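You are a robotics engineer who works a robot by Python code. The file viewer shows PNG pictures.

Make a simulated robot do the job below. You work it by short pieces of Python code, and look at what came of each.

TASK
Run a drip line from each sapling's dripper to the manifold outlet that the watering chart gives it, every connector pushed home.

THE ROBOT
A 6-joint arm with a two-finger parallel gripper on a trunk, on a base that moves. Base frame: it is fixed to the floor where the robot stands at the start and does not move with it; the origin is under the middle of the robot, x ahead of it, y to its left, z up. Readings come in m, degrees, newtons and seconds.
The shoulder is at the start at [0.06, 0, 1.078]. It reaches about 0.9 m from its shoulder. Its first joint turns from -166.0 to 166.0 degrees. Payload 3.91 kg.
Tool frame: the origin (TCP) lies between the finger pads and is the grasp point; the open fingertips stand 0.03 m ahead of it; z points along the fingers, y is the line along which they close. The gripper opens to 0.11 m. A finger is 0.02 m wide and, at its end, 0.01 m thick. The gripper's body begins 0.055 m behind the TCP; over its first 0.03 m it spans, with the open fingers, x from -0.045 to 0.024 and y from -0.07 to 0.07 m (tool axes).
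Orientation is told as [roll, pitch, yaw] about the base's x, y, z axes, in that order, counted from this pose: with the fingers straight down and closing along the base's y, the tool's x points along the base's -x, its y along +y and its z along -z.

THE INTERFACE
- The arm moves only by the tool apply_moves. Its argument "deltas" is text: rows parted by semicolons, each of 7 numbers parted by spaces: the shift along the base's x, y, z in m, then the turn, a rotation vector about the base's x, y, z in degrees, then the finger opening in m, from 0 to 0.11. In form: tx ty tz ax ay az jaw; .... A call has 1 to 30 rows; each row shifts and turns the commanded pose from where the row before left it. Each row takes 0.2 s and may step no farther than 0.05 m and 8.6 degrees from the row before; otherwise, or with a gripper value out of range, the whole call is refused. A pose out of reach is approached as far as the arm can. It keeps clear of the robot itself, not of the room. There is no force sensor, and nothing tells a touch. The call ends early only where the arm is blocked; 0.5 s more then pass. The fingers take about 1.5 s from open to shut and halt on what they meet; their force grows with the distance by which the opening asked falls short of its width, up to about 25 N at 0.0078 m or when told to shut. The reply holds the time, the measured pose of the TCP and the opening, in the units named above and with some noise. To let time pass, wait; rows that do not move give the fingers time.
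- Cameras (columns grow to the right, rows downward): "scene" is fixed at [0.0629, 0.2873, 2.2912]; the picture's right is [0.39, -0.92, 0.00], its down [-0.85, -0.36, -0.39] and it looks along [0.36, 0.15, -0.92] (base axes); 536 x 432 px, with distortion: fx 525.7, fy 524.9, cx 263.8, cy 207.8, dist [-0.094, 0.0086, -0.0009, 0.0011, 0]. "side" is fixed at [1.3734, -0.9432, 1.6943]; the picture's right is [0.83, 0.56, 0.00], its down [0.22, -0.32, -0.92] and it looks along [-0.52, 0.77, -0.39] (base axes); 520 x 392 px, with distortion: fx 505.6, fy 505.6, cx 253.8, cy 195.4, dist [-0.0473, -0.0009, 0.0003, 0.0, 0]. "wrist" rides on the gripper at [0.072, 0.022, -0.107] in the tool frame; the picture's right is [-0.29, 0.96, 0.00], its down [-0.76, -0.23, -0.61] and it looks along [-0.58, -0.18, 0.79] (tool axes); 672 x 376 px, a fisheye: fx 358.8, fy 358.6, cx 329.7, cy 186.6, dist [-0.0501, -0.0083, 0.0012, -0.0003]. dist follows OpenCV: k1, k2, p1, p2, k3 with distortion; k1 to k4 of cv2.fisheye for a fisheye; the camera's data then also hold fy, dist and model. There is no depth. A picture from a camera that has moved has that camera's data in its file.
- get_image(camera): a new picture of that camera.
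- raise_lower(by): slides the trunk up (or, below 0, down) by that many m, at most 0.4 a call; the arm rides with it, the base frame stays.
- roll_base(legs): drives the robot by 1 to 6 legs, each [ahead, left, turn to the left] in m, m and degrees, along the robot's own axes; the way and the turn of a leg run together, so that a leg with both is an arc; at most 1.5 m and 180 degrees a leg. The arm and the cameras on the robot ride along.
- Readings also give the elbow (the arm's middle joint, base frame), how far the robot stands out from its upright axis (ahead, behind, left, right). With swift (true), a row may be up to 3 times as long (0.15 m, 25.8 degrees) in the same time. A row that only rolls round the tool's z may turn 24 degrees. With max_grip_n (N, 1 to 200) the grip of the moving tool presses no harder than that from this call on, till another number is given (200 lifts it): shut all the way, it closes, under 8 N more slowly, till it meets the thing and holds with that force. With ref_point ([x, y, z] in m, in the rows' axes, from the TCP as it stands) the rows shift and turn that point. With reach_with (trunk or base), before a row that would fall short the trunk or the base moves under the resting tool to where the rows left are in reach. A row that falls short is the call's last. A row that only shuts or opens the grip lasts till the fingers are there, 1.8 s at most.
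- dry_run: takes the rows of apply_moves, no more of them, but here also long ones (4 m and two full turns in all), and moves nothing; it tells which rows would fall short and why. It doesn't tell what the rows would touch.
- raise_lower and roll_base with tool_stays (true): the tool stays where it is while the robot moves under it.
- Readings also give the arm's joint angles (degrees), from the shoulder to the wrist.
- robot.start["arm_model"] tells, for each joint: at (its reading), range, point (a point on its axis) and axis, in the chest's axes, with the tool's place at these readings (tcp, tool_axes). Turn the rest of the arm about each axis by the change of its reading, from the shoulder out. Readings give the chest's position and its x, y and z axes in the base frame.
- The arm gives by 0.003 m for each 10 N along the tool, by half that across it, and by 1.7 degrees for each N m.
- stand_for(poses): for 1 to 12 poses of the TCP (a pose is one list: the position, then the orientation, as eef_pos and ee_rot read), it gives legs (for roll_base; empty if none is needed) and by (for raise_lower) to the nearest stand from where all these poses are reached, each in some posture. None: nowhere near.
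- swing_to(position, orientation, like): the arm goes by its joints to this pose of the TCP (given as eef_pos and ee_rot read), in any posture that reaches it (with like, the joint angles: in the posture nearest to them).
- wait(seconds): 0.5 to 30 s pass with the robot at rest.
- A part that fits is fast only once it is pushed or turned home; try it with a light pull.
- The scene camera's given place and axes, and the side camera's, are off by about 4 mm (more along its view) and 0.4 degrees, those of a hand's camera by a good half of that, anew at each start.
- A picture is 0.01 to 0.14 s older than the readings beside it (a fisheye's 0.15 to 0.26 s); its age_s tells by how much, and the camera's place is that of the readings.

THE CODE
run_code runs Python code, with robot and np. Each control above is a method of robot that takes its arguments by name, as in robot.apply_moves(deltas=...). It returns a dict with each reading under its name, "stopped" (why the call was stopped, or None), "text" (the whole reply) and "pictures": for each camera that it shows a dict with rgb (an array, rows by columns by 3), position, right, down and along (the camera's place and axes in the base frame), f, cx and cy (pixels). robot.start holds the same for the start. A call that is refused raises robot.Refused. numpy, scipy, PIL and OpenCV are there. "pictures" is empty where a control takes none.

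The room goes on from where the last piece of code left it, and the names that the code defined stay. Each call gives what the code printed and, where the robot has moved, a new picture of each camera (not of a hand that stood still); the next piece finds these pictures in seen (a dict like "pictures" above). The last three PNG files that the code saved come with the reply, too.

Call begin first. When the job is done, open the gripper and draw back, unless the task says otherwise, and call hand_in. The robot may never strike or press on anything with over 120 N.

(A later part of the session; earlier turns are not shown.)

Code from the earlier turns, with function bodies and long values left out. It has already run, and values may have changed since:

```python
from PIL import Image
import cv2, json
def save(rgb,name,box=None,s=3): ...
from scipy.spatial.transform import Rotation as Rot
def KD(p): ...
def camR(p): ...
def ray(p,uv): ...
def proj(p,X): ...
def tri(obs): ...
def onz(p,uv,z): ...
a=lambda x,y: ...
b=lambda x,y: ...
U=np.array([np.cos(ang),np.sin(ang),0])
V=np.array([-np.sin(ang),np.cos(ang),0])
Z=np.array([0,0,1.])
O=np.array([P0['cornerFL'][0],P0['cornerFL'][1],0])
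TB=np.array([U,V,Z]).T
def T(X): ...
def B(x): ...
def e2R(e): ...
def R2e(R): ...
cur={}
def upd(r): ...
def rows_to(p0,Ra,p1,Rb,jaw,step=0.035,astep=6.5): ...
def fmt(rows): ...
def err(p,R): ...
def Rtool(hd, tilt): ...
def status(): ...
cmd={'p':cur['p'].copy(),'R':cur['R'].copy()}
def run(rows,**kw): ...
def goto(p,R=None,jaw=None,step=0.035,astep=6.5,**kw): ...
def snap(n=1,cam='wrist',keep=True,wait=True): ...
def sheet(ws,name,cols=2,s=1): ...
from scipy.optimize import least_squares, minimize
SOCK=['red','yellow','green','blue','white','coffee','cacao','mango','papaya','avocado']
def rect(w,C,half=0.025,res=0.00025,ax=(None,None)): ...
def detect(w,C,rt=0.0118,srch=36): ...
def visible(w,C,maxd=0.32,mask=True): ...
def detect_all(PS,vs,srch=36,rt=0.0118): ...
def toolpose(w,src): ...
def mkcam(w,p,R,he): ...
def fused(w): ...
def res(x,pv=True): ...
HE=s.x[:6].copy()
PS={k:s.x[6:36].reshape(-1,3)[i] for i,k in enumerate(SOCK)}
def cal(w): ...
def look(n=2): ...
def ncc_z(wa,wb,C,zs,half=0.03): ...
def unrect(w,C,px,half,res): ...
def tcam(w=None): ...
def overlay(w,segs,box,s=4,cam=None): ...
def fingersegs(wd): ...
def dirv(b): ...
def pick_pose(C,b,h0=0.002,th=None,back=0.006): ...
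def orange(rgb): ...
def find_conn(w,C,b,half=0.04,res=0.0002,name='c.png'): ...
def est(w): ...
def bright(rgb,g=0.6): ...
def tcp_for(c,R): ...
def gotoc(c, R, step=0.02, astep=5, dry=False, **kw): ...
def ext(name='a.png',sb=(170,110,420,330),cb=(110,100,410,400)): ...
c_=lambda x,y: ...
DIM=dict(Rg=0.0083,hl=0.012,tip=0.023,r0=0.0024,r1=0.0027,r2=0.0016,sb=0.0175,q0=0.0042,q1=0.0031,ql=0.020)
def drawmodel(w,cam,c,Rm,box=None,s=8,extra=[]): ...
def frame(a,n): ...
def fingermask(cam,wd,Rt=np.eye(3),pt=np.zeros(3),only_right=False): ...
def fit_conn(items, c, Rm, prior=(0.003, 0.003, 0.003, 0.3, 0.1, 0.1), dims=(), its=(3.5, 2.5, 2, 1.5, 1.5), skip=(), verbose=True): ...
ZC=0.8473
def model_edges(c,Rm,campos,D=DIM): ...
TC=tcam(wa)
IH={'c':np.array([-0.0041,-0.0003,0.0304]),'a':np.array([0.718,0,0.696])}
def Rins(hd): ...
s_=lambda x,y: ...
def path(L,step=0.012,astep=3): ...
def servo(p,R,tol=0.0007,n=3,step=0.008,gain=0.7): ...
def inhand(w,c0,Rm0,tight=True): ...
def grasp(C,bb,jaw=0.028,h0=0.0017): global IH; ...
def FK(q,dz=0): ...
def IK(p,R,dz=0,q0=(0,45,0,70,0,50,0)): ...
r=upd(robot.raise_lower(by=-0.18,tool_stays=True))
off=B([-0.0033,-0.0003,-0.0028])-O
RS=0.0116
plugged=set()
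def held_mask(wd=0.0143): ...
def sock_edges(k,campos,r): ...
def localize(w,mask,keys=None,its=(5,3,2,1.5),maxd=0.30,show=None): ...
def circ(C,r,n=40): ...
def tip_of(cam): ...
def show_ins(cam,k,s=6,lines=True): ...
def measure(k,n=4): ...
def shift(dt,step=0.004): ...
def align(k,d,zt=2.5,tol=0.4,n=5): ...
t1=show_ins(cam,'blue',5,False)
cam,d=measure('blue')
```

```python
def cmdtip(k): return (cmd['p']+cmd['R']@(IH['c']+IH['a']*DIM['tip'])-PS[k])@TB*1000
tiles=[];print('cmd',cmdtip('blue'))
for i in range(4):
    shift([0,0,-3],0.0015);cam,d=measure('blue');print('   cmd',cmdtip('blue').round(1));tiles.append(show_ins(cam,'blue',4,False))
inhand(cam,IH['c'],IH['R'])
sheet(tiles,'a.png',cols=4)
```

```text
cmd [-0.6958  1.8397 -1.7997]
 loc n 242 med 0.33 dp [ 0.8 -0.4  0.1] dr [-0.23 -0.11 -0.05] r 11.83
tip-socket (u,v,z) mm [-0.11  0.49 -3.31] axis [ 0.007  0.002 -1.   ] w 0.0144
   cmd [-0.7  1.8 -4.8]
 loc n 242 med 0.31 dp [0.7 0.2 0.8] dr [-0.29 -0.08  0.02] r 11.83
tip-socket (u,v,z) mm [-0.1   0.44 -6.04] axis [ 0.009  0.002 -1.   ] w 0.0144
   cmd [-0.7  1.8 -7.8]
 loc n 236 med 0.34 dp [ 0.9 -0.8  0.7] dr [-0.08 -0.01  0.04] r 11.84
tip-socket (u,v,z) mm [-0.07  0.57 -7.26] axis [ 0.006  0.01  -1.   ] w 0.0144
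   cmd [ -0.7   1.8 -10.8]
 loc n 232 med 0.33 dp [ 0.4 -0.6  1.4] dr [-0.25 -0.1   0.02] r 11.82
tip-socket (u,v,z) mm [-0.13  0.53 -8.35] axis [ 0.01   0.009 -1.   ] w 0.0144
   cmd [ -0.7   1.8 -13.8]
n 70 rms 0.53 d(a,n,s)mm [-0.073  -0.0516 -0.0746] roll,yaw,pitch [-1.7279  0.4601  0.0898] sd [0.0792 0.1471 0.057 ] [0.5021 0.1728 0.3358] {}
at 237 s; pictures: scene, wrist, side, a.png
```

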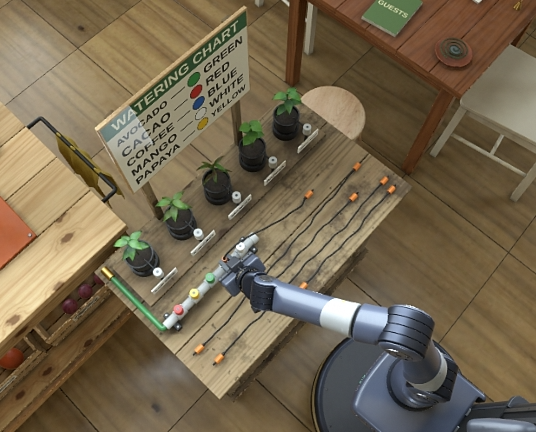

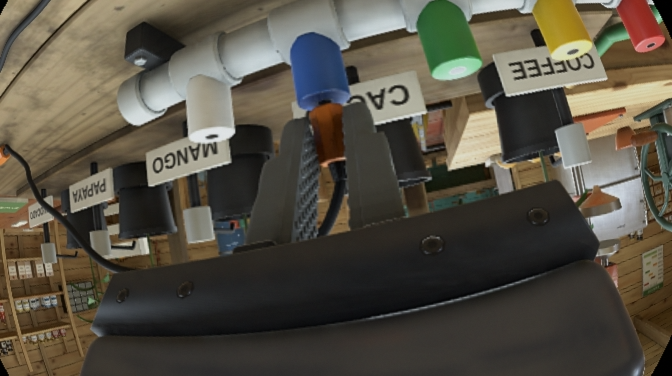

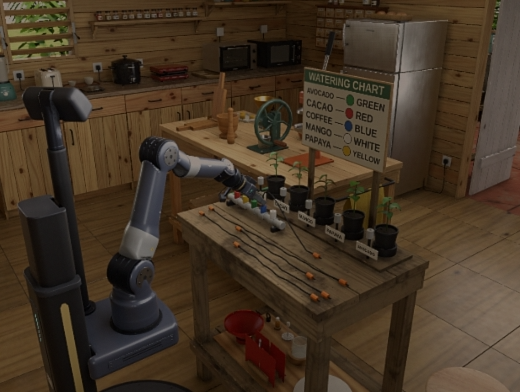

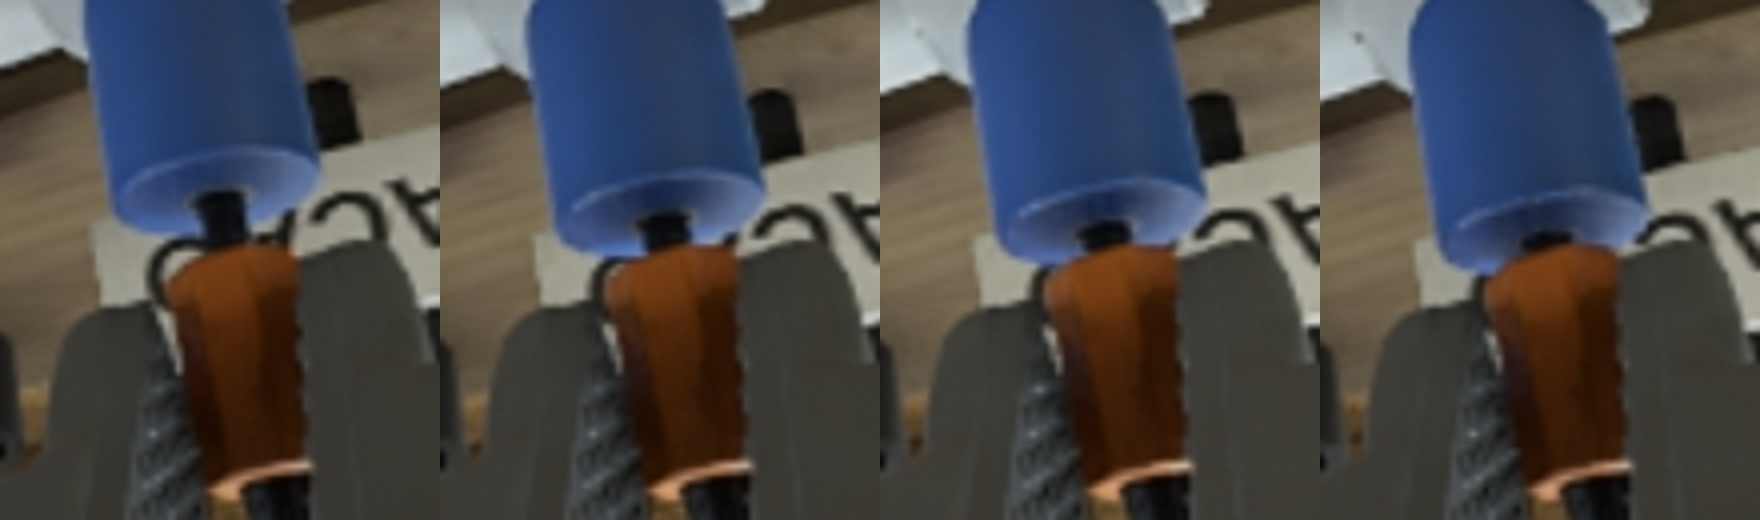

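```python
tiles=[]
for i in range(4):
    shift([0,0,-2],0.002);cam,d=measure('blue');print('   cmd',cmdtip('blue').round(1));tiles.append(show_ins(cam,'blue',4,False))
    if d[2]<-12.0: break
inhand(cam,IH['c'],IH['R'])
sheet(tiles,'a.png',cols=4)
```

```text
loc n 229 med 0.31 dp [0.3 0.5 0.8] dr [-0.3  -0.05  0.02] r 11.83
tip-socket (u,v,z) mm [ -0.14   0.48 -11.87] axis [ 0.009  0.004 -1.   ] w 0.0144
   cmd [ -0.7   1.8 -15.8]
 loc n 232 med 0.32 dp [ 0.3 -0.5  0.8] dr [-0.14  0.    0.01] r 11.85
tip-socket (u,v,z) mm [ -0.13   0.65 -12.43] axis [ 0.006  0.01  -1.   ] w 0.0144
   cmd [ -0.7   1.8 -17.8]
n 59 rms 0.49 d(a,n,s)mm [ 1.3476 -0.0236  0.1512] roll,yaw,pitch [-4.1776 -0.539   0.094 ] sd [0.085  0.1482 0.0604] [0.5302 0.2228 0.3408] {}
at 244 s; pictures: scene, wrist, side, a.png
```

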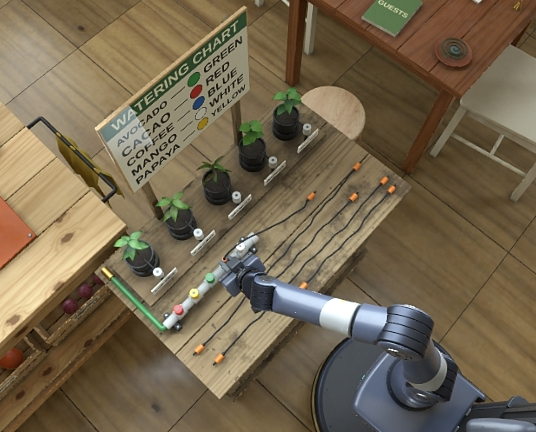

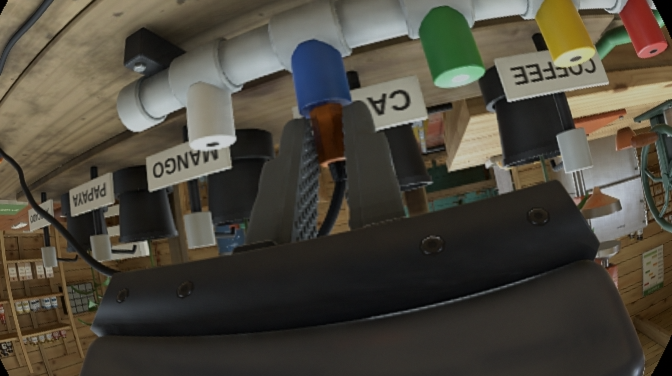

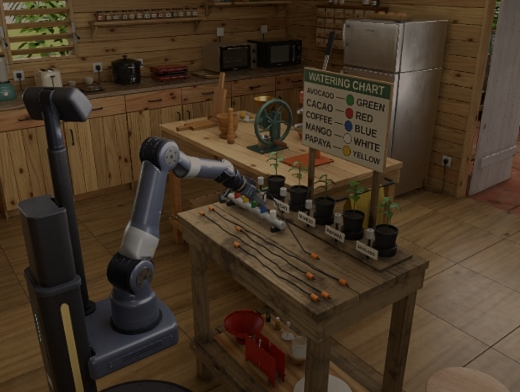

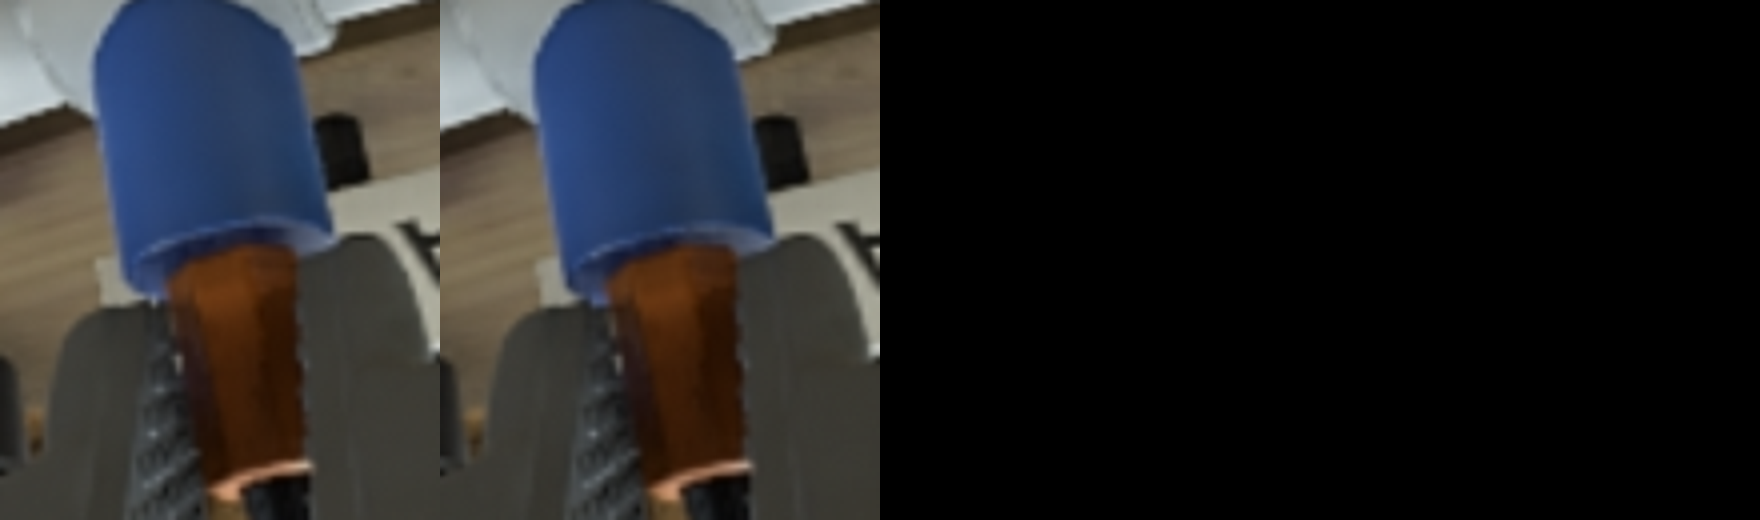

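```python
shift([0,0,-2],0.002);cam,d=measure('blue');print('   cmd',cmdtip('blue').round(1));t0=show_ins(cam,'blue',4,False)
shift([0,0,7],0.002);cam,d=measure('blue');print('   cmd',cmdtip('blue').round(1));t1=show_ins(cam,'blue',4,False)
shift([0,0,3],0.002);cam,d=measure('blue');print('   cmd',cmdtip('blue').round(1));t2=show_ins(cam,'blue',4,False)
sheet([t0,t1,t2],'a.png',cols=3)
```

```text
loc n 228 med 0.31 dp [ 0.3 -0.6  1.2] dr [-0.09  0.01  0.03] r 11.87
tip-socket (u,v,z) mm [ -0.13   0.62 -12.41] axis [ 0.007  0.012 -1.   ] w 0.0144
   cmd [ -0.7   1.8 -19.8]
 loc n 230 med 0.37 dp [-0.  -0.6  0.5] dr [-0.06 -0.01  0.02] r 11.87
tip-socket (u,v,z) mm [ -0.12   0.61 -12.45] axis [ 0.007  0.001 -1.   ] w 0.0144
   cmd [ -0.7   1.8 -12.8]
 loc n 223 med 0.33 dp [ 0.6 -0.6 -0.2] dr [-0.04 -0.04  0.03] r 11.87
tip-socket (u,v,z) mm [ -0.14   0.57 -12.46] axis [ 0.008 -0.003 -1.   ] w 0.0144
   cmd [-0.7  1.8 -9.8]
at 254 s; pictures: scene, wrist, side, a.png
```

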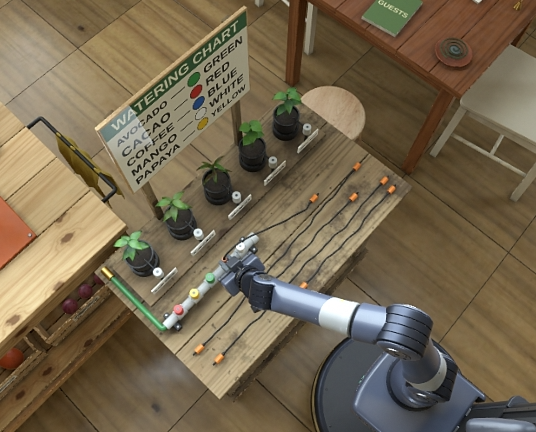

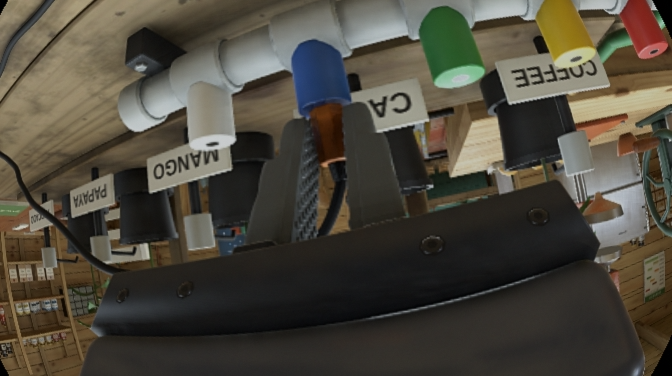

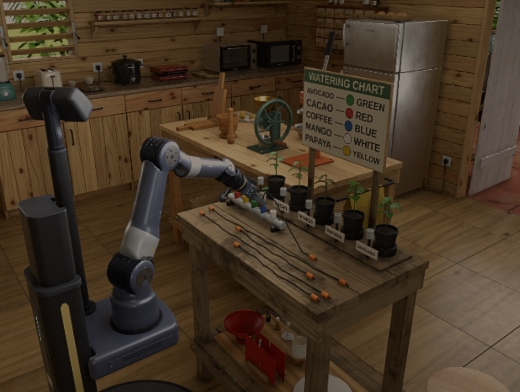

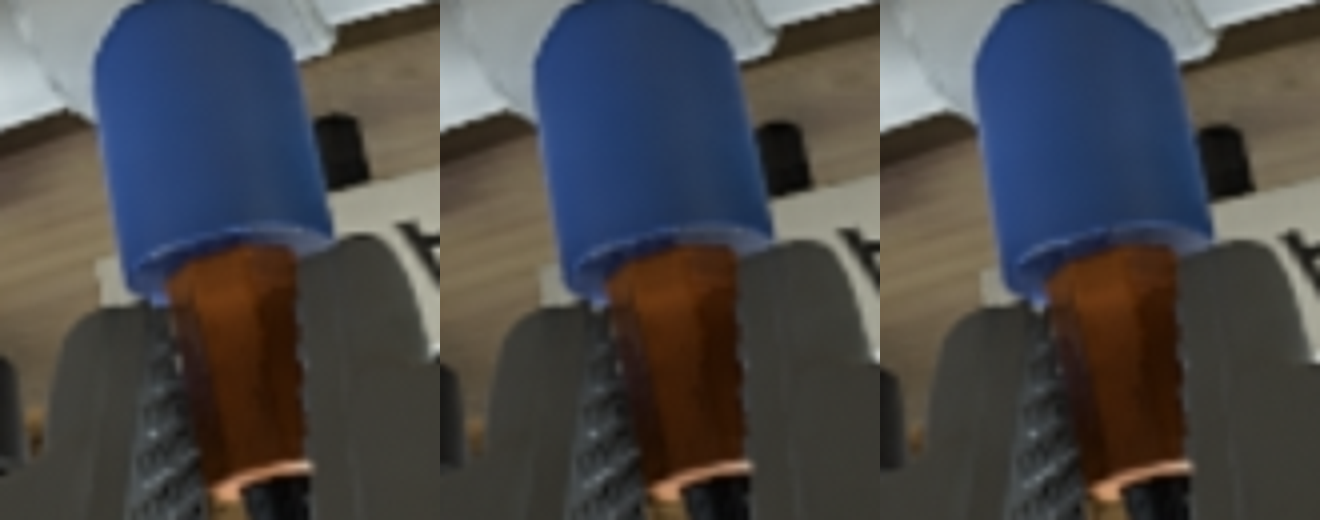

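```python
def release(k,jaw=0.03):
    cur['jaw']=jaw;run([[0,0,0,0,0,0,jaw]]);plugged.add(k)
    zt=cmd['R'][:,2];h=-zt.copy();h[2]=0;h/=np.linalg.norm(h)
    goto(cmd['p']+h*0.025+Z*0.008,step=0.01)
    w=look(3)
    goto(cmd['p']+h*0.03+Z*0.03,step=0.02)
    return w
shift([0,0,-3.2],0.002)
w=release('blue');save(w['rgb'],'b.png',(240,20,420,200),5)
goto(B([0.45,0.12,1.03]),Rtool(130,5),jaw=0.05)
goto(B([0.58,0.17,0.97]),Rtool(170,-30))
w=look(3);sd,sc=ext(sb=(150,120,400,330));status()
```

```text
t 263.6 tcp(table) [0.582  0.17   0.9689] rot [0.5, 30.1, 149.9] w 0.0503 q [8.9, 43.2, 0.0, 48.0, -30.0, 90.6, -87.4]
at 264 s; pictures: scene, wrist, side, b.png, a.png
```

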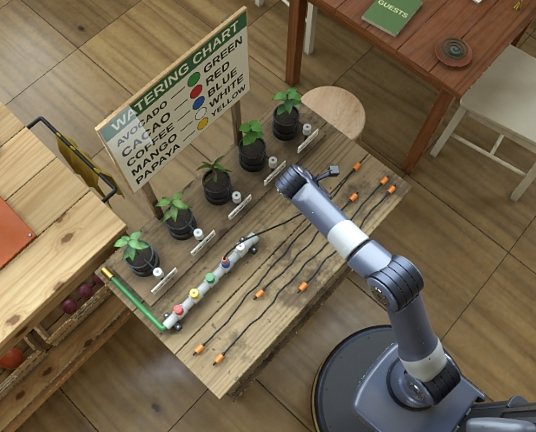

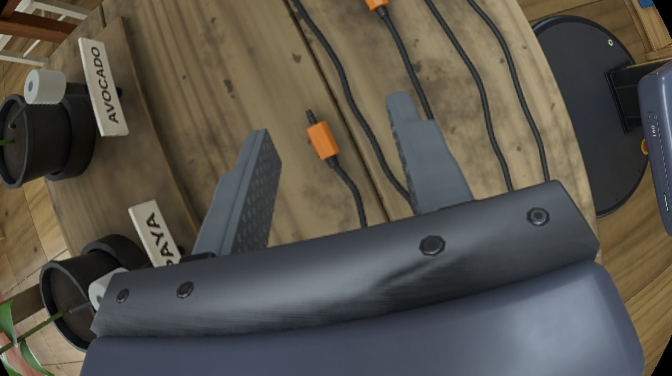

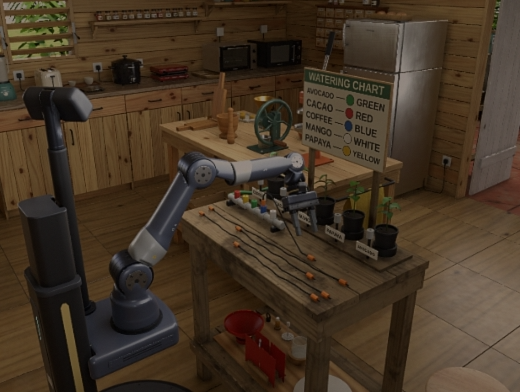

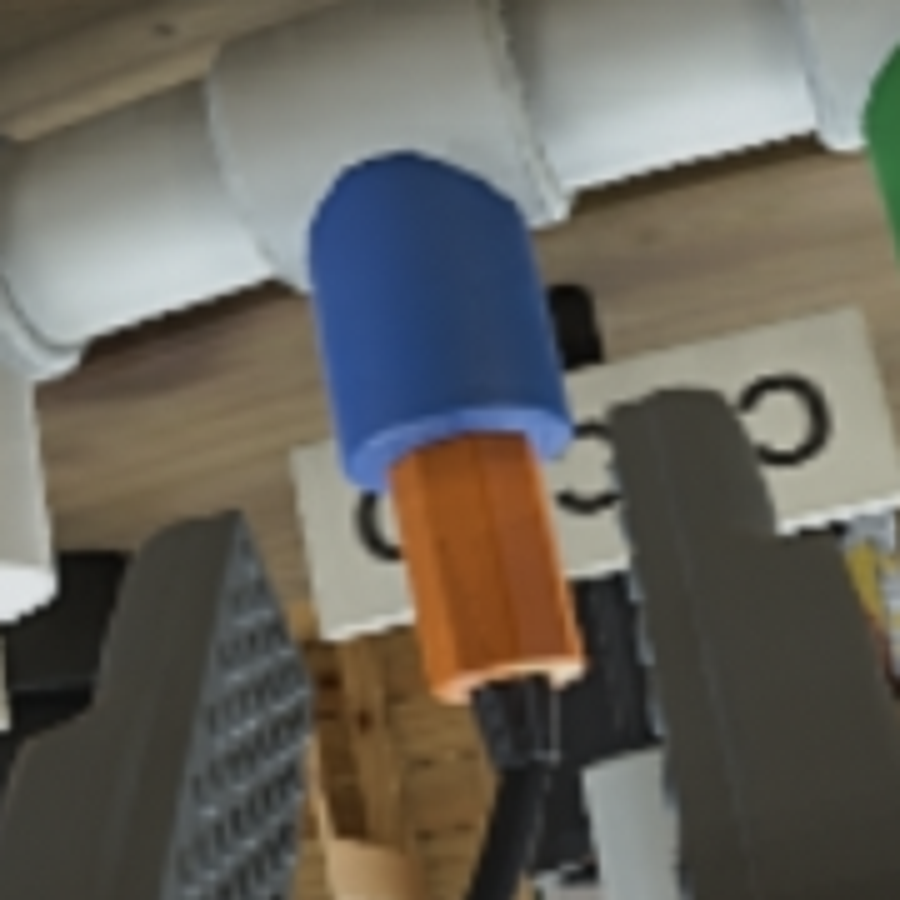

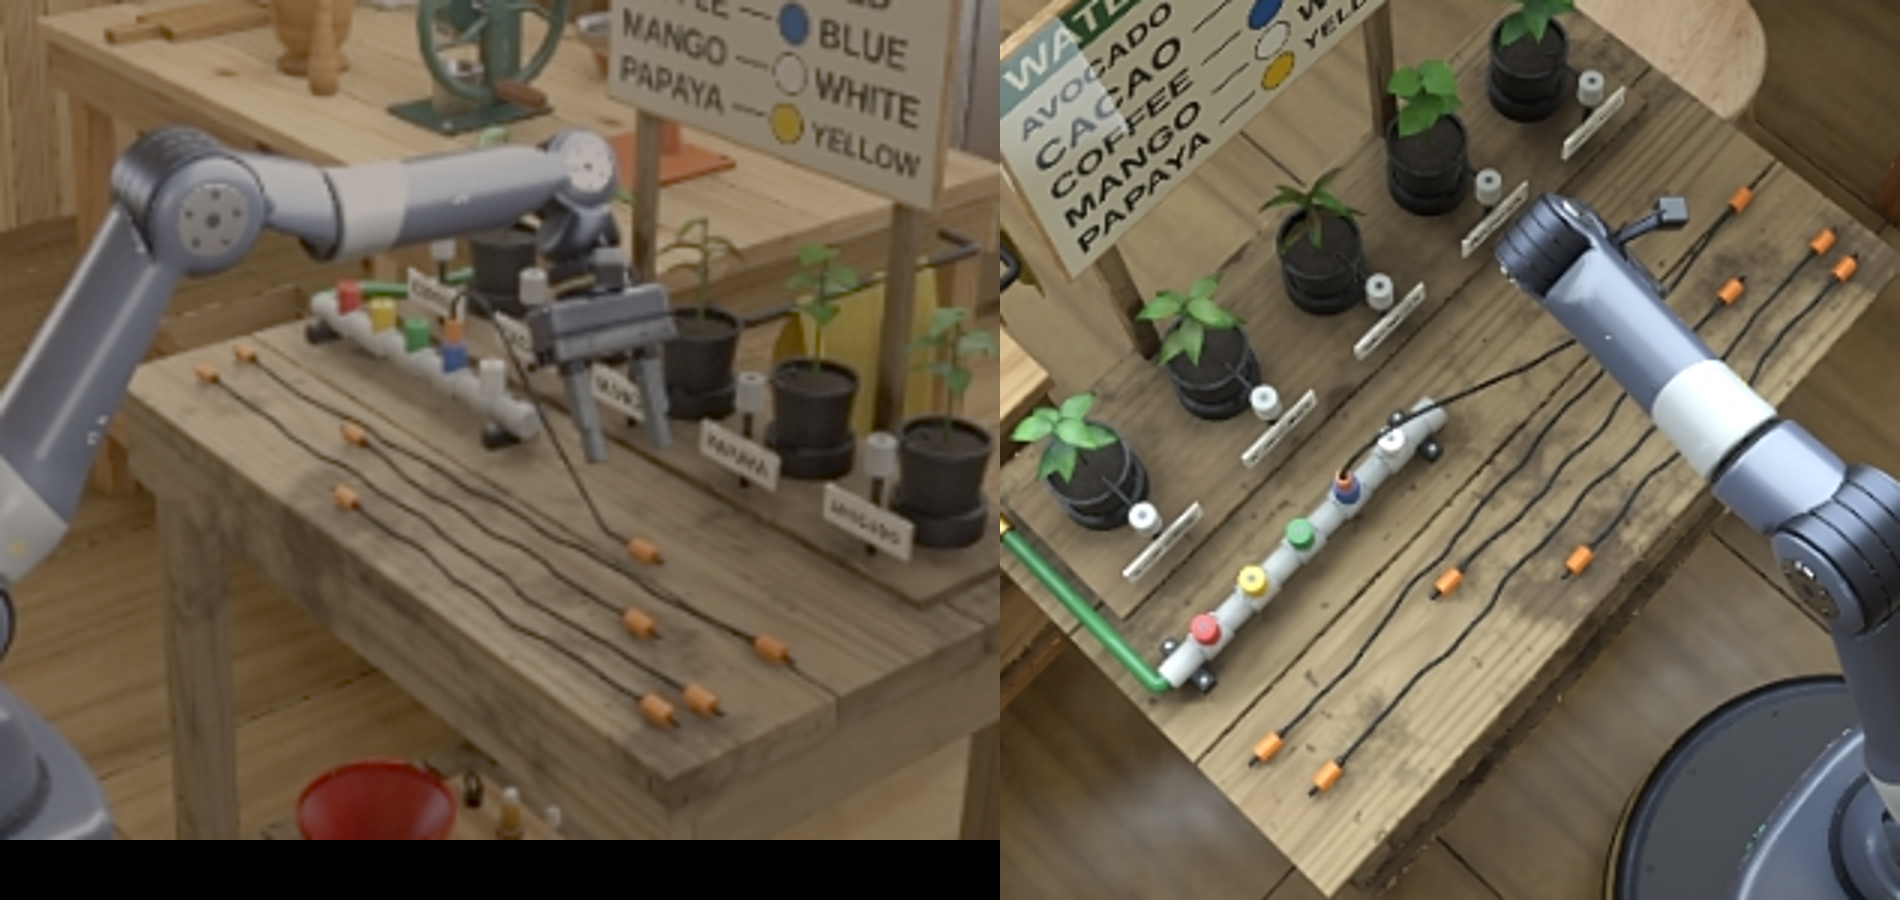

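```python
C=onz(w,(323,141),ZC);C,bb=find_conn(w,C,5)
wa,wb=grasp(C,bb,jaw=0.026);status()
```

```text
conn [0.5989 0.1875 0.8473] head 1.25 width 16.9 len 26.0
conn [0.5996 0.1868 0.8473] head 0.75 width 16.4 len 26.9
servo err [-0.3578  0.145  -0.1413] [-0.2047 -0.0772 -0.0119]
at grasp [ 0.5395 -0.286  -0.2223]
width 0.014
prior [-0.0017 -0.0002  0.03  ] [0.7064 0.     0.7078]
n 81 rms 0.40 d(a,n,s)mm [-1.5973 -0.0596  0.0565] roll,yaw,pitch [-5.7875 -0.7484  0.3732] sd [0.0761 0.1461 0.048 ] [0.4518 0.1454 0.2911] {}
n 80 rms 0.36 d(a,n,s)mm [-1.4543 -0.5101  0.0295] roll,yaw,pitch [-6.1242 -0.6107  0.8351] sd [0.215  0.5404 0.1084] [0.4598 0.1512 0.5169] {}
in hand [-0.0028 -0.0001  0.0289] [0.7114 0.0127 0.7027]
t 270.3 tcp(table) [0.5785 0.186  0.8693] rot [0.5, 45.2, 161.0] w 0.014 q [4.2, 48.1, 0.0, 63.1, -47.8, 72.8, -77.2]
at 270 s; pictures: scene, wrist, side, c.png, b.png
```

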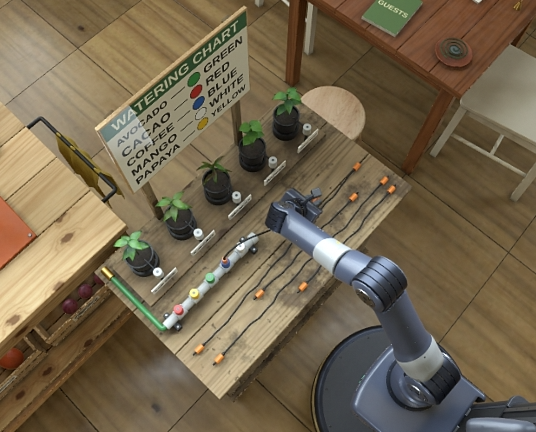

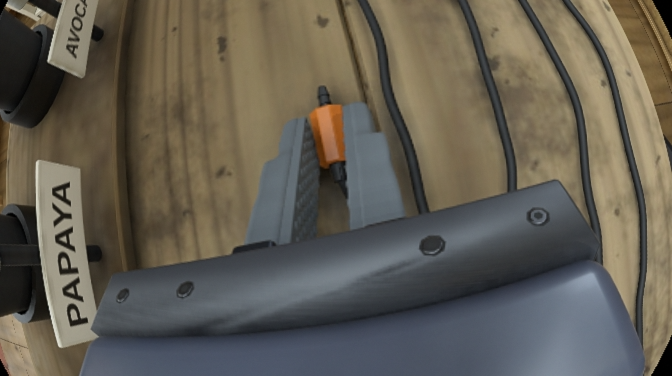

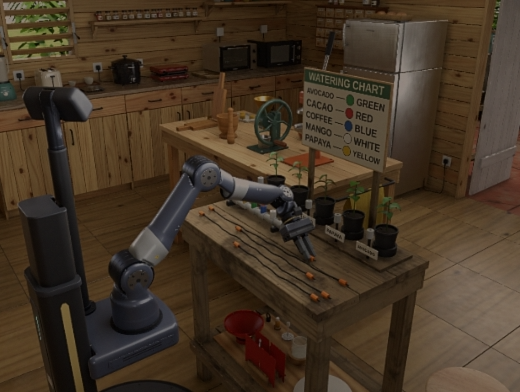

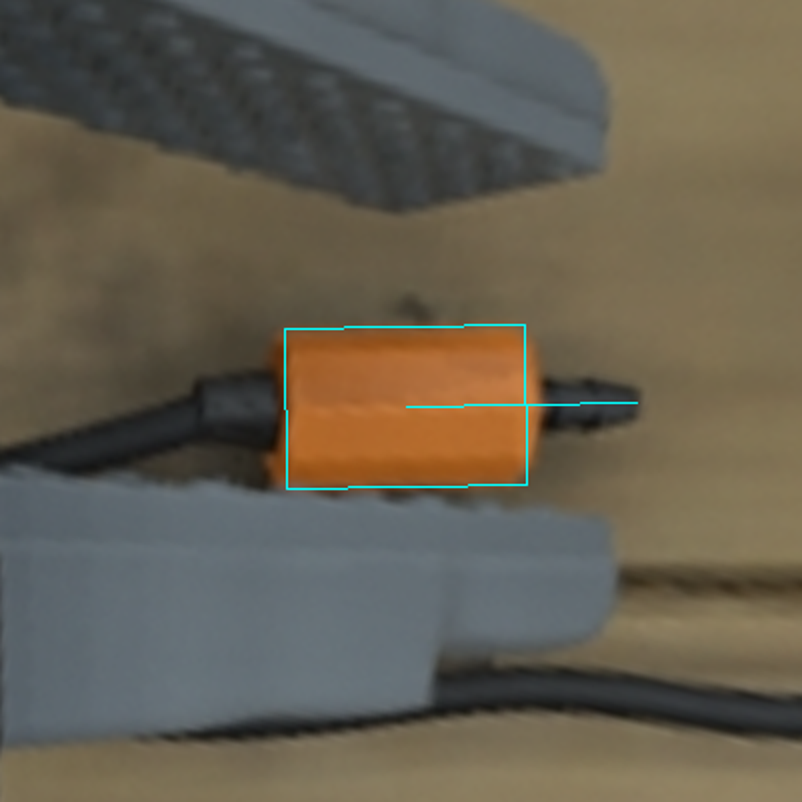

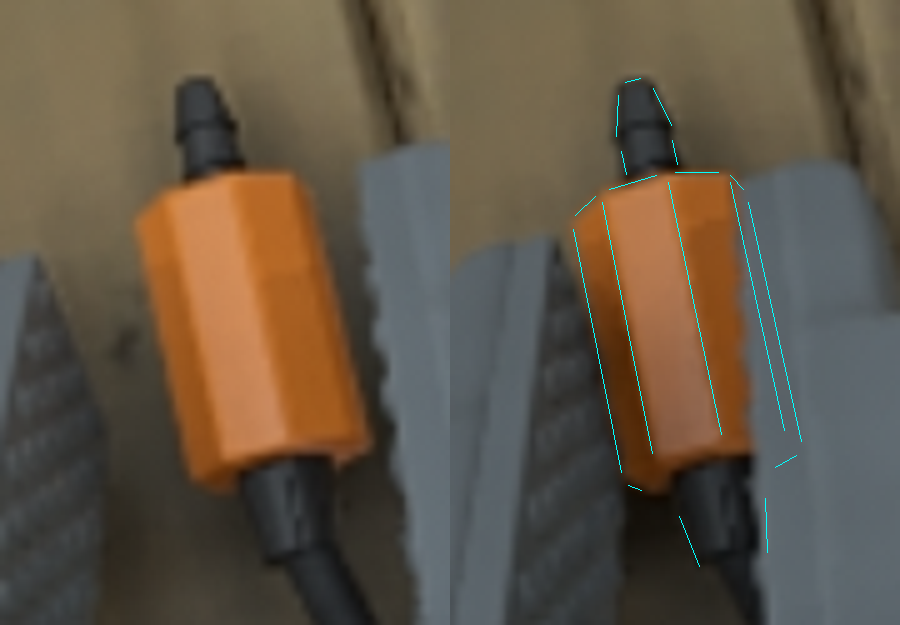

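```python
ok=path([([0.57,0.185,0.89],180,-45),([0.46,0.16,1.02],160,-5),([0.33,0.10,1.08],120,25),([0.18,0.14,1.08],95,40),([0.125,0.24,1.04],88,45)],0.015,4)
sd,sc=ext(sb=(150,120,400,330));status()
```

```text
t 283.3 tcp(table) [0.1246 0.2183 1.0581] rot [0.3, -44.9, 67.9] w 0.014 q [-31.5, 35.6, 0.0, 50.7, -28.2, 57.5, 42.2]
at 283 s; pictures: scene, wrist, side, a.png
```

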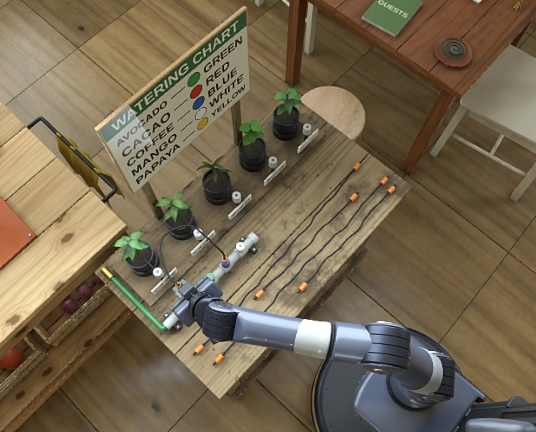

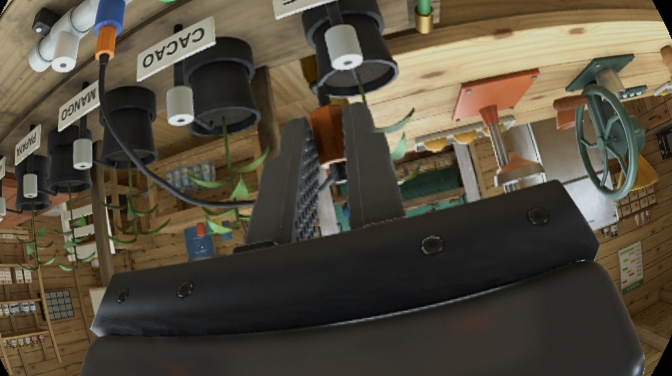

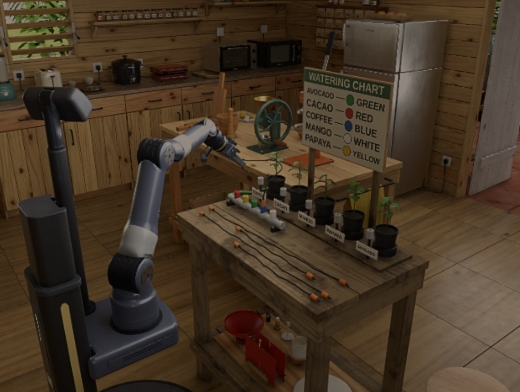

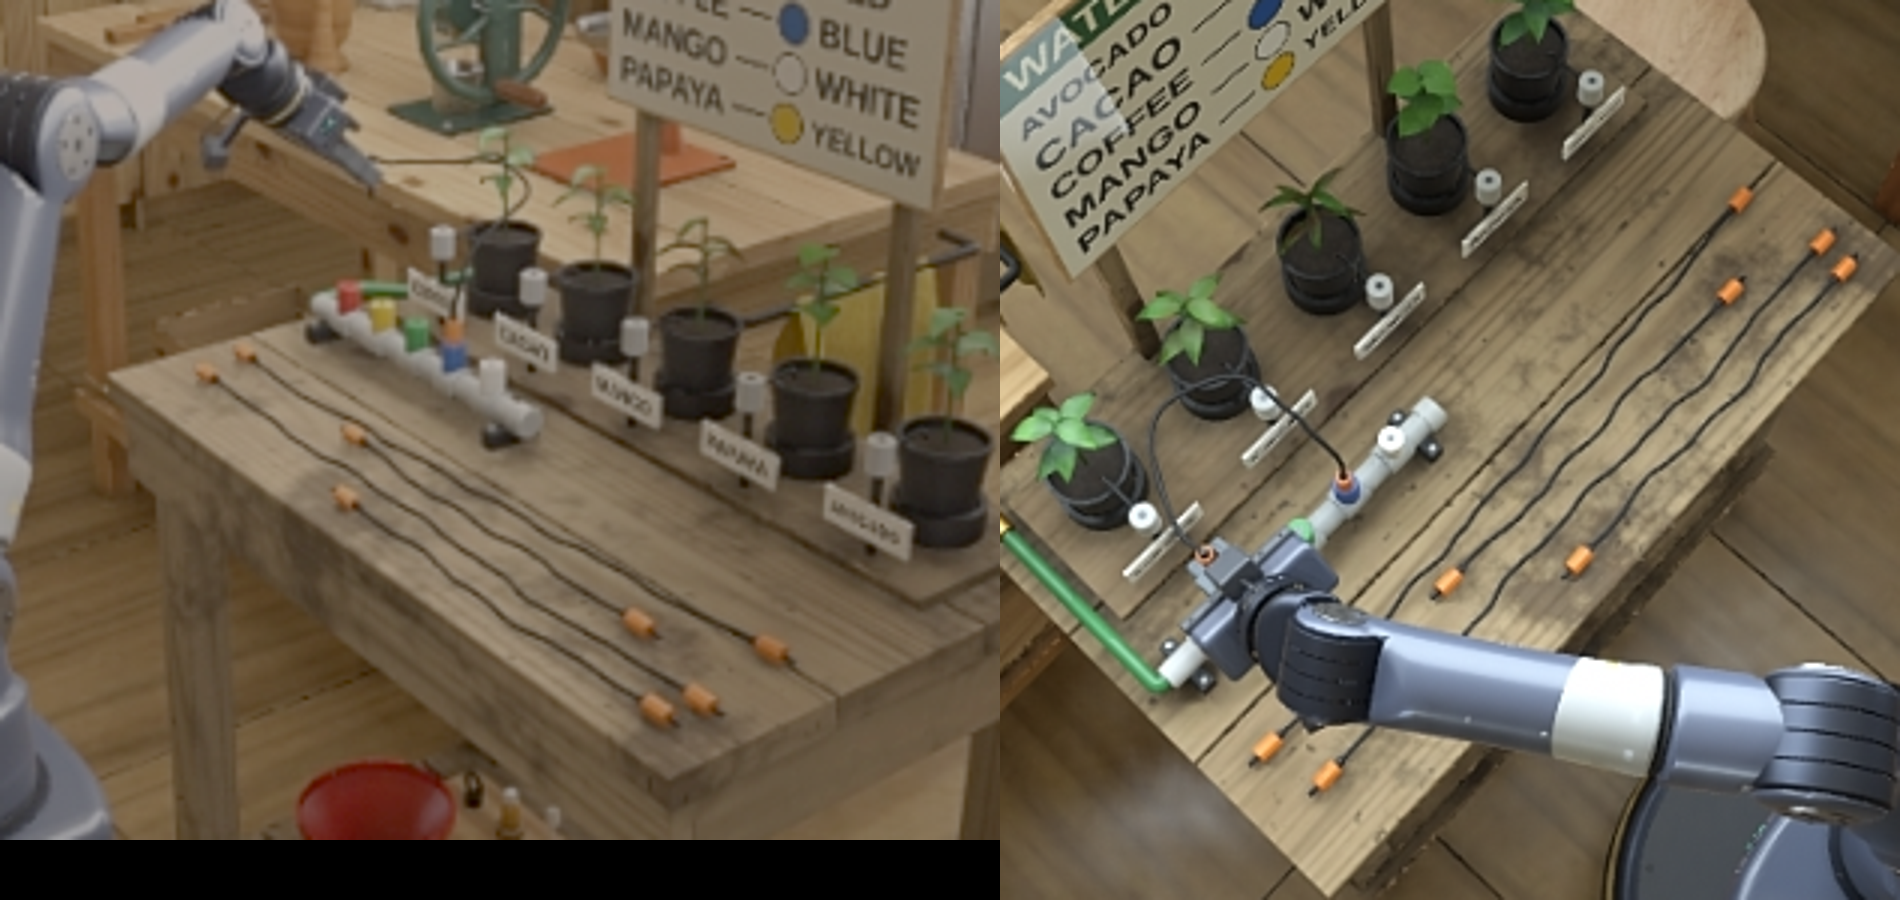

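```python
k='coffee'
gotoc(PS[k]+Z*(0.0244+0.03)-V*0.02,Rins(88),step=0.012)
gotoc(PS[k]+Z*(0.0244+0.010),Rins(88),step=0.008)
cam,d=measure(k);inhand(cam,IH['c'],IH['R'])
sheet([show_ins(cam,k,5),show_ins(cam,k,5,lines=False)],'b.png');sd,sc=ext(sb=(150,120,400,330));status()
```

```text
loc n 97 med 0.22 dp [0.5 0.9 0.2] dr [-0.05  0.05  0.07] r 12.10
tip-socket (u,v,z) mm [0.27 0.09 9.84] axis [-0.003 -0.    -1.   ] w 0.014
n 81 rms 0.51 d(a,n,s)mm [-0.032   0.0322  0.1607] roll,yaw,pitch [-1.3673  0.5585  0.2894] sd [0.075  0.1454 0.0621] [0.5022 0.1652 0.2923] {}
t 287.5 tcp(table) [0.1174 0.3114 1.0093] rot [-0.9, -45.4, 68.5] w 0.014 q [-27.5, 52.8, 0.0, 30.2, -25.6, 58.7, 36.3]
at 288 s; pictures: scene, wrist, side, b.png, a.png
```

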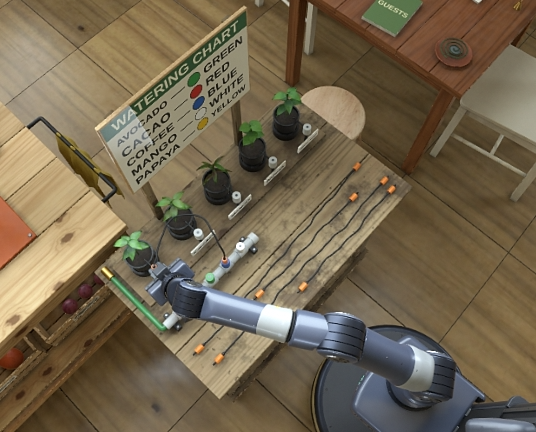

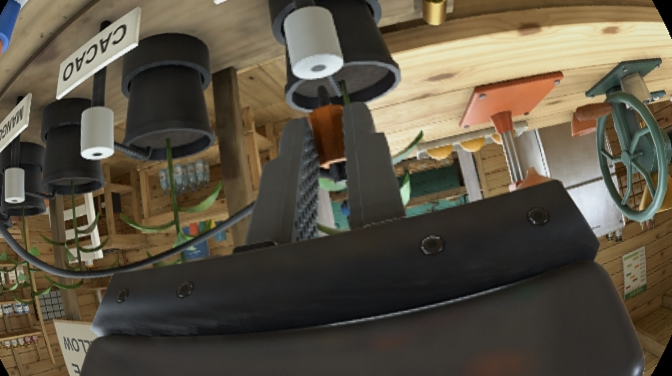

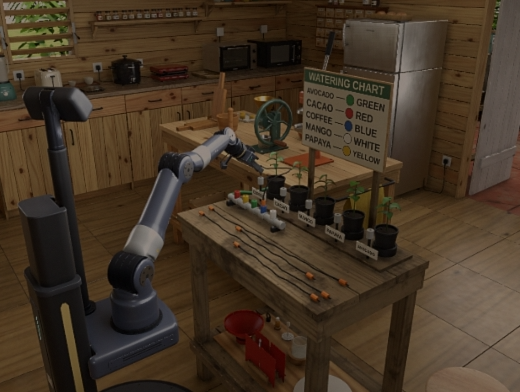

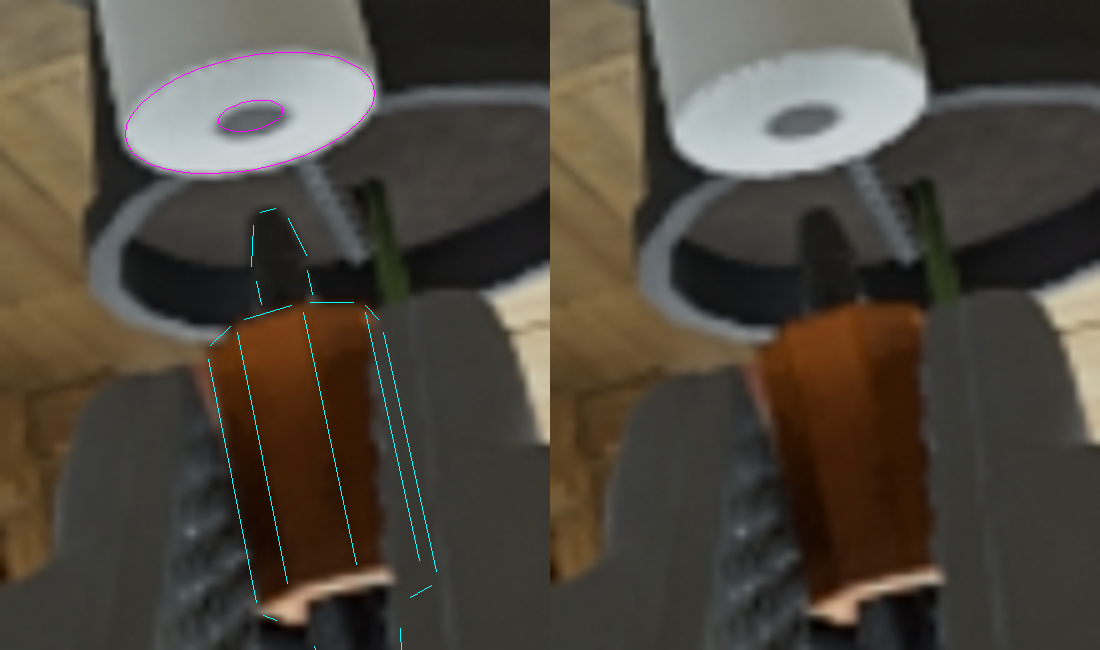

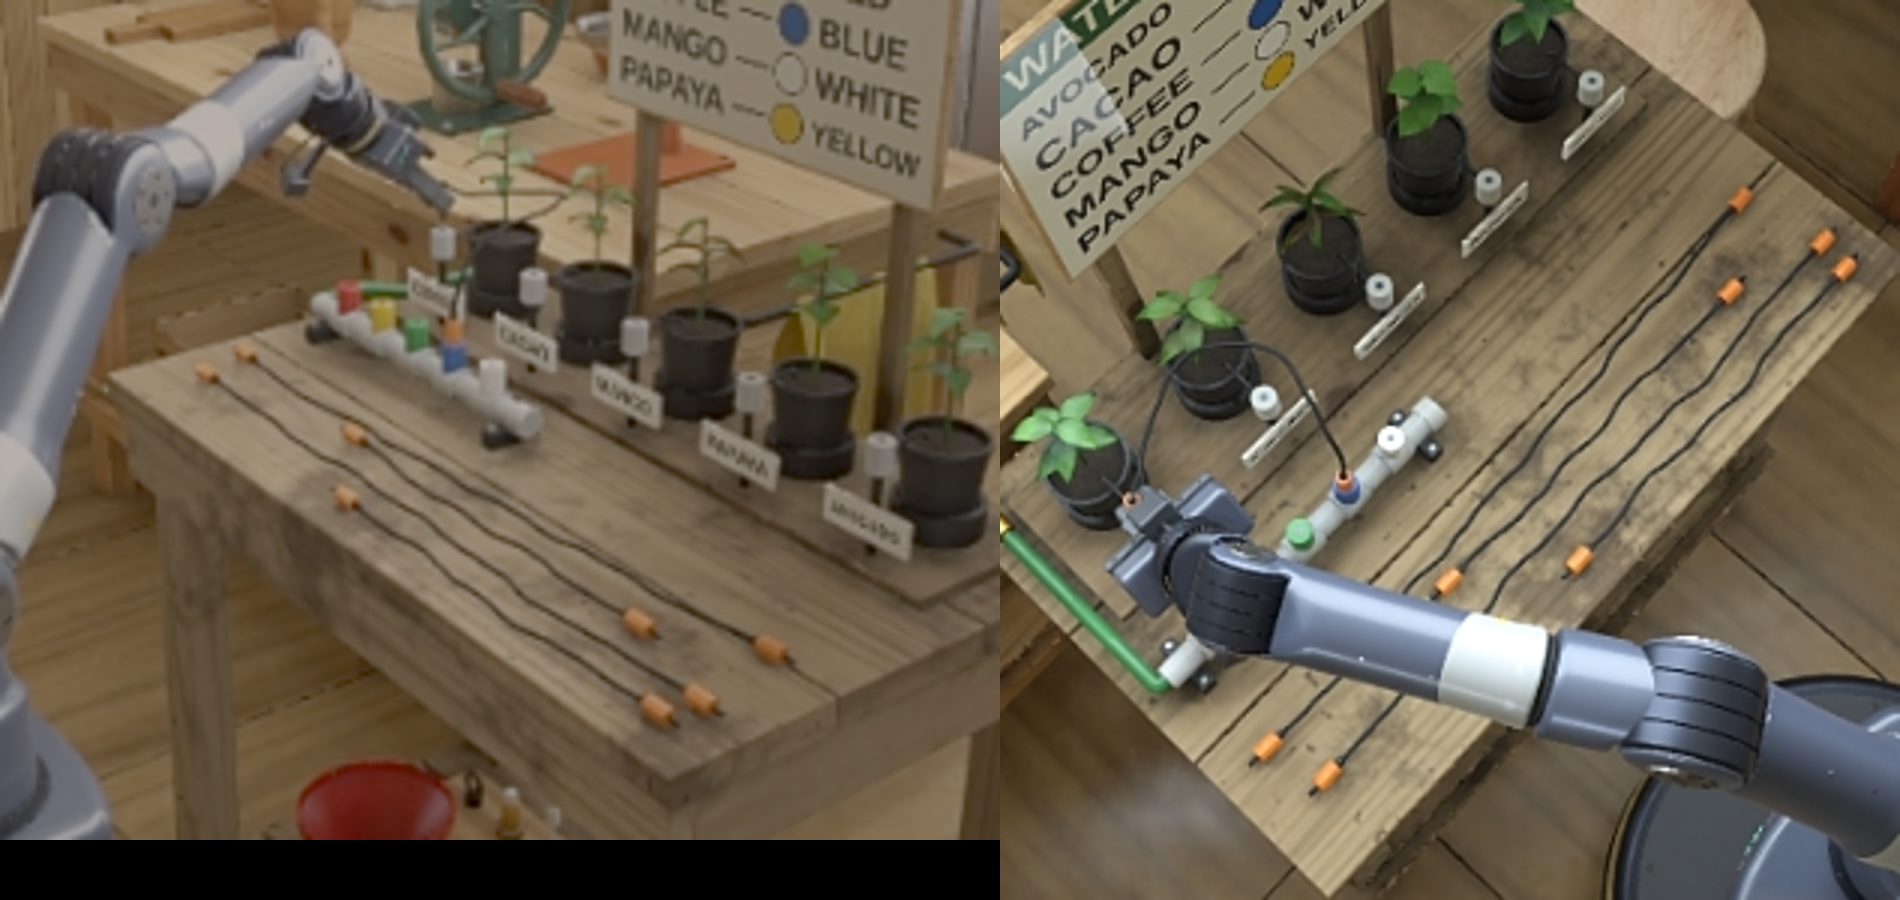

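```python
def start(k,d):
    cam,d=align(k,d)
    t1=show_ins(cam,k,4,False)
    lag0=d[2]-cmdtip(k)[2]
    shift([-0.7*d[0],-0.7*d[1],-d[2]-3.5],0.002);cam,d=measure(k)
    lag=d[2]-cmdtip(k)[2];print('lag',lag0,lag)
    sheet([t1,show_ins(cam,k,4),show_ins(cam,k,4,lines=False)],'b.png',cols=3)
    return cam,d,lag0
def push(k,lag0):
    tiles=[];last=None;ok=False
    for i in range(12):
        shift([0,0,-3 if i<3 else -2],0.0015);cam,d=measure(k,3);lag=d[2]-cmdtip(k)[2]-lag0;print('    lag %.1f'%lag)
        if d[2]<-11.3 and last is not None and abs(d[2]-last)<0.35 and lag>5.5: ok=True;break
        if lag>11 or cur['r']['stopped']: break
        last=d[2]
    tiles.append(show_ins(cam,k,4,False));zs=d[2]
    if ok:
        shift([0,0,lag+3],0.003);cam,d=measure(k,3);tiles.append(show_ins(cam,k,4,False))
        ok=abs(d[2]-zs)<0.6
        shift([0,0,-3.3],0.003)
    else: shift([0,0,max(lag-1,0)],0.003)
    print('seated and holds:',ok)
    sheet(tiles,'c.png',cols=2)
    return ok
cam,d,lag0=start(k,d)
```

```text
loc n 101 med 0.24 dp [ 0.5  0.4 -0.6] dr [-0.18  0.09  0.03] r 12.08
tip-socket (u,v,z) mm [ 0.33 -0.49  1.73] axis [-0.003 -0.003 -1.   ] w 0.014
 loc n 99 med 0.21 dp [ 0.3  0.5 -0.1] dr [-0.18  0.08  0.04] r 12.10
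tip-socket (u,v,z) mm [-0.21 -0.21  2.57] axis [-0.003 -0.002 -1.   ] w 0.014
 loc n 98 med 0.21 dp [ 0.7 -0.3 -0. ] dr [-0.17  0.09 -0.01] r 12.08
tip-socket (u,v,z) mm [-0.15  0.13 -1.66] axis [-0.007 -0.002 -1.   ] w 0.014
lag -0.6939913544441456 1.1509451483897593
at 291 s; pictures: scene, wrist, side, b.png
```

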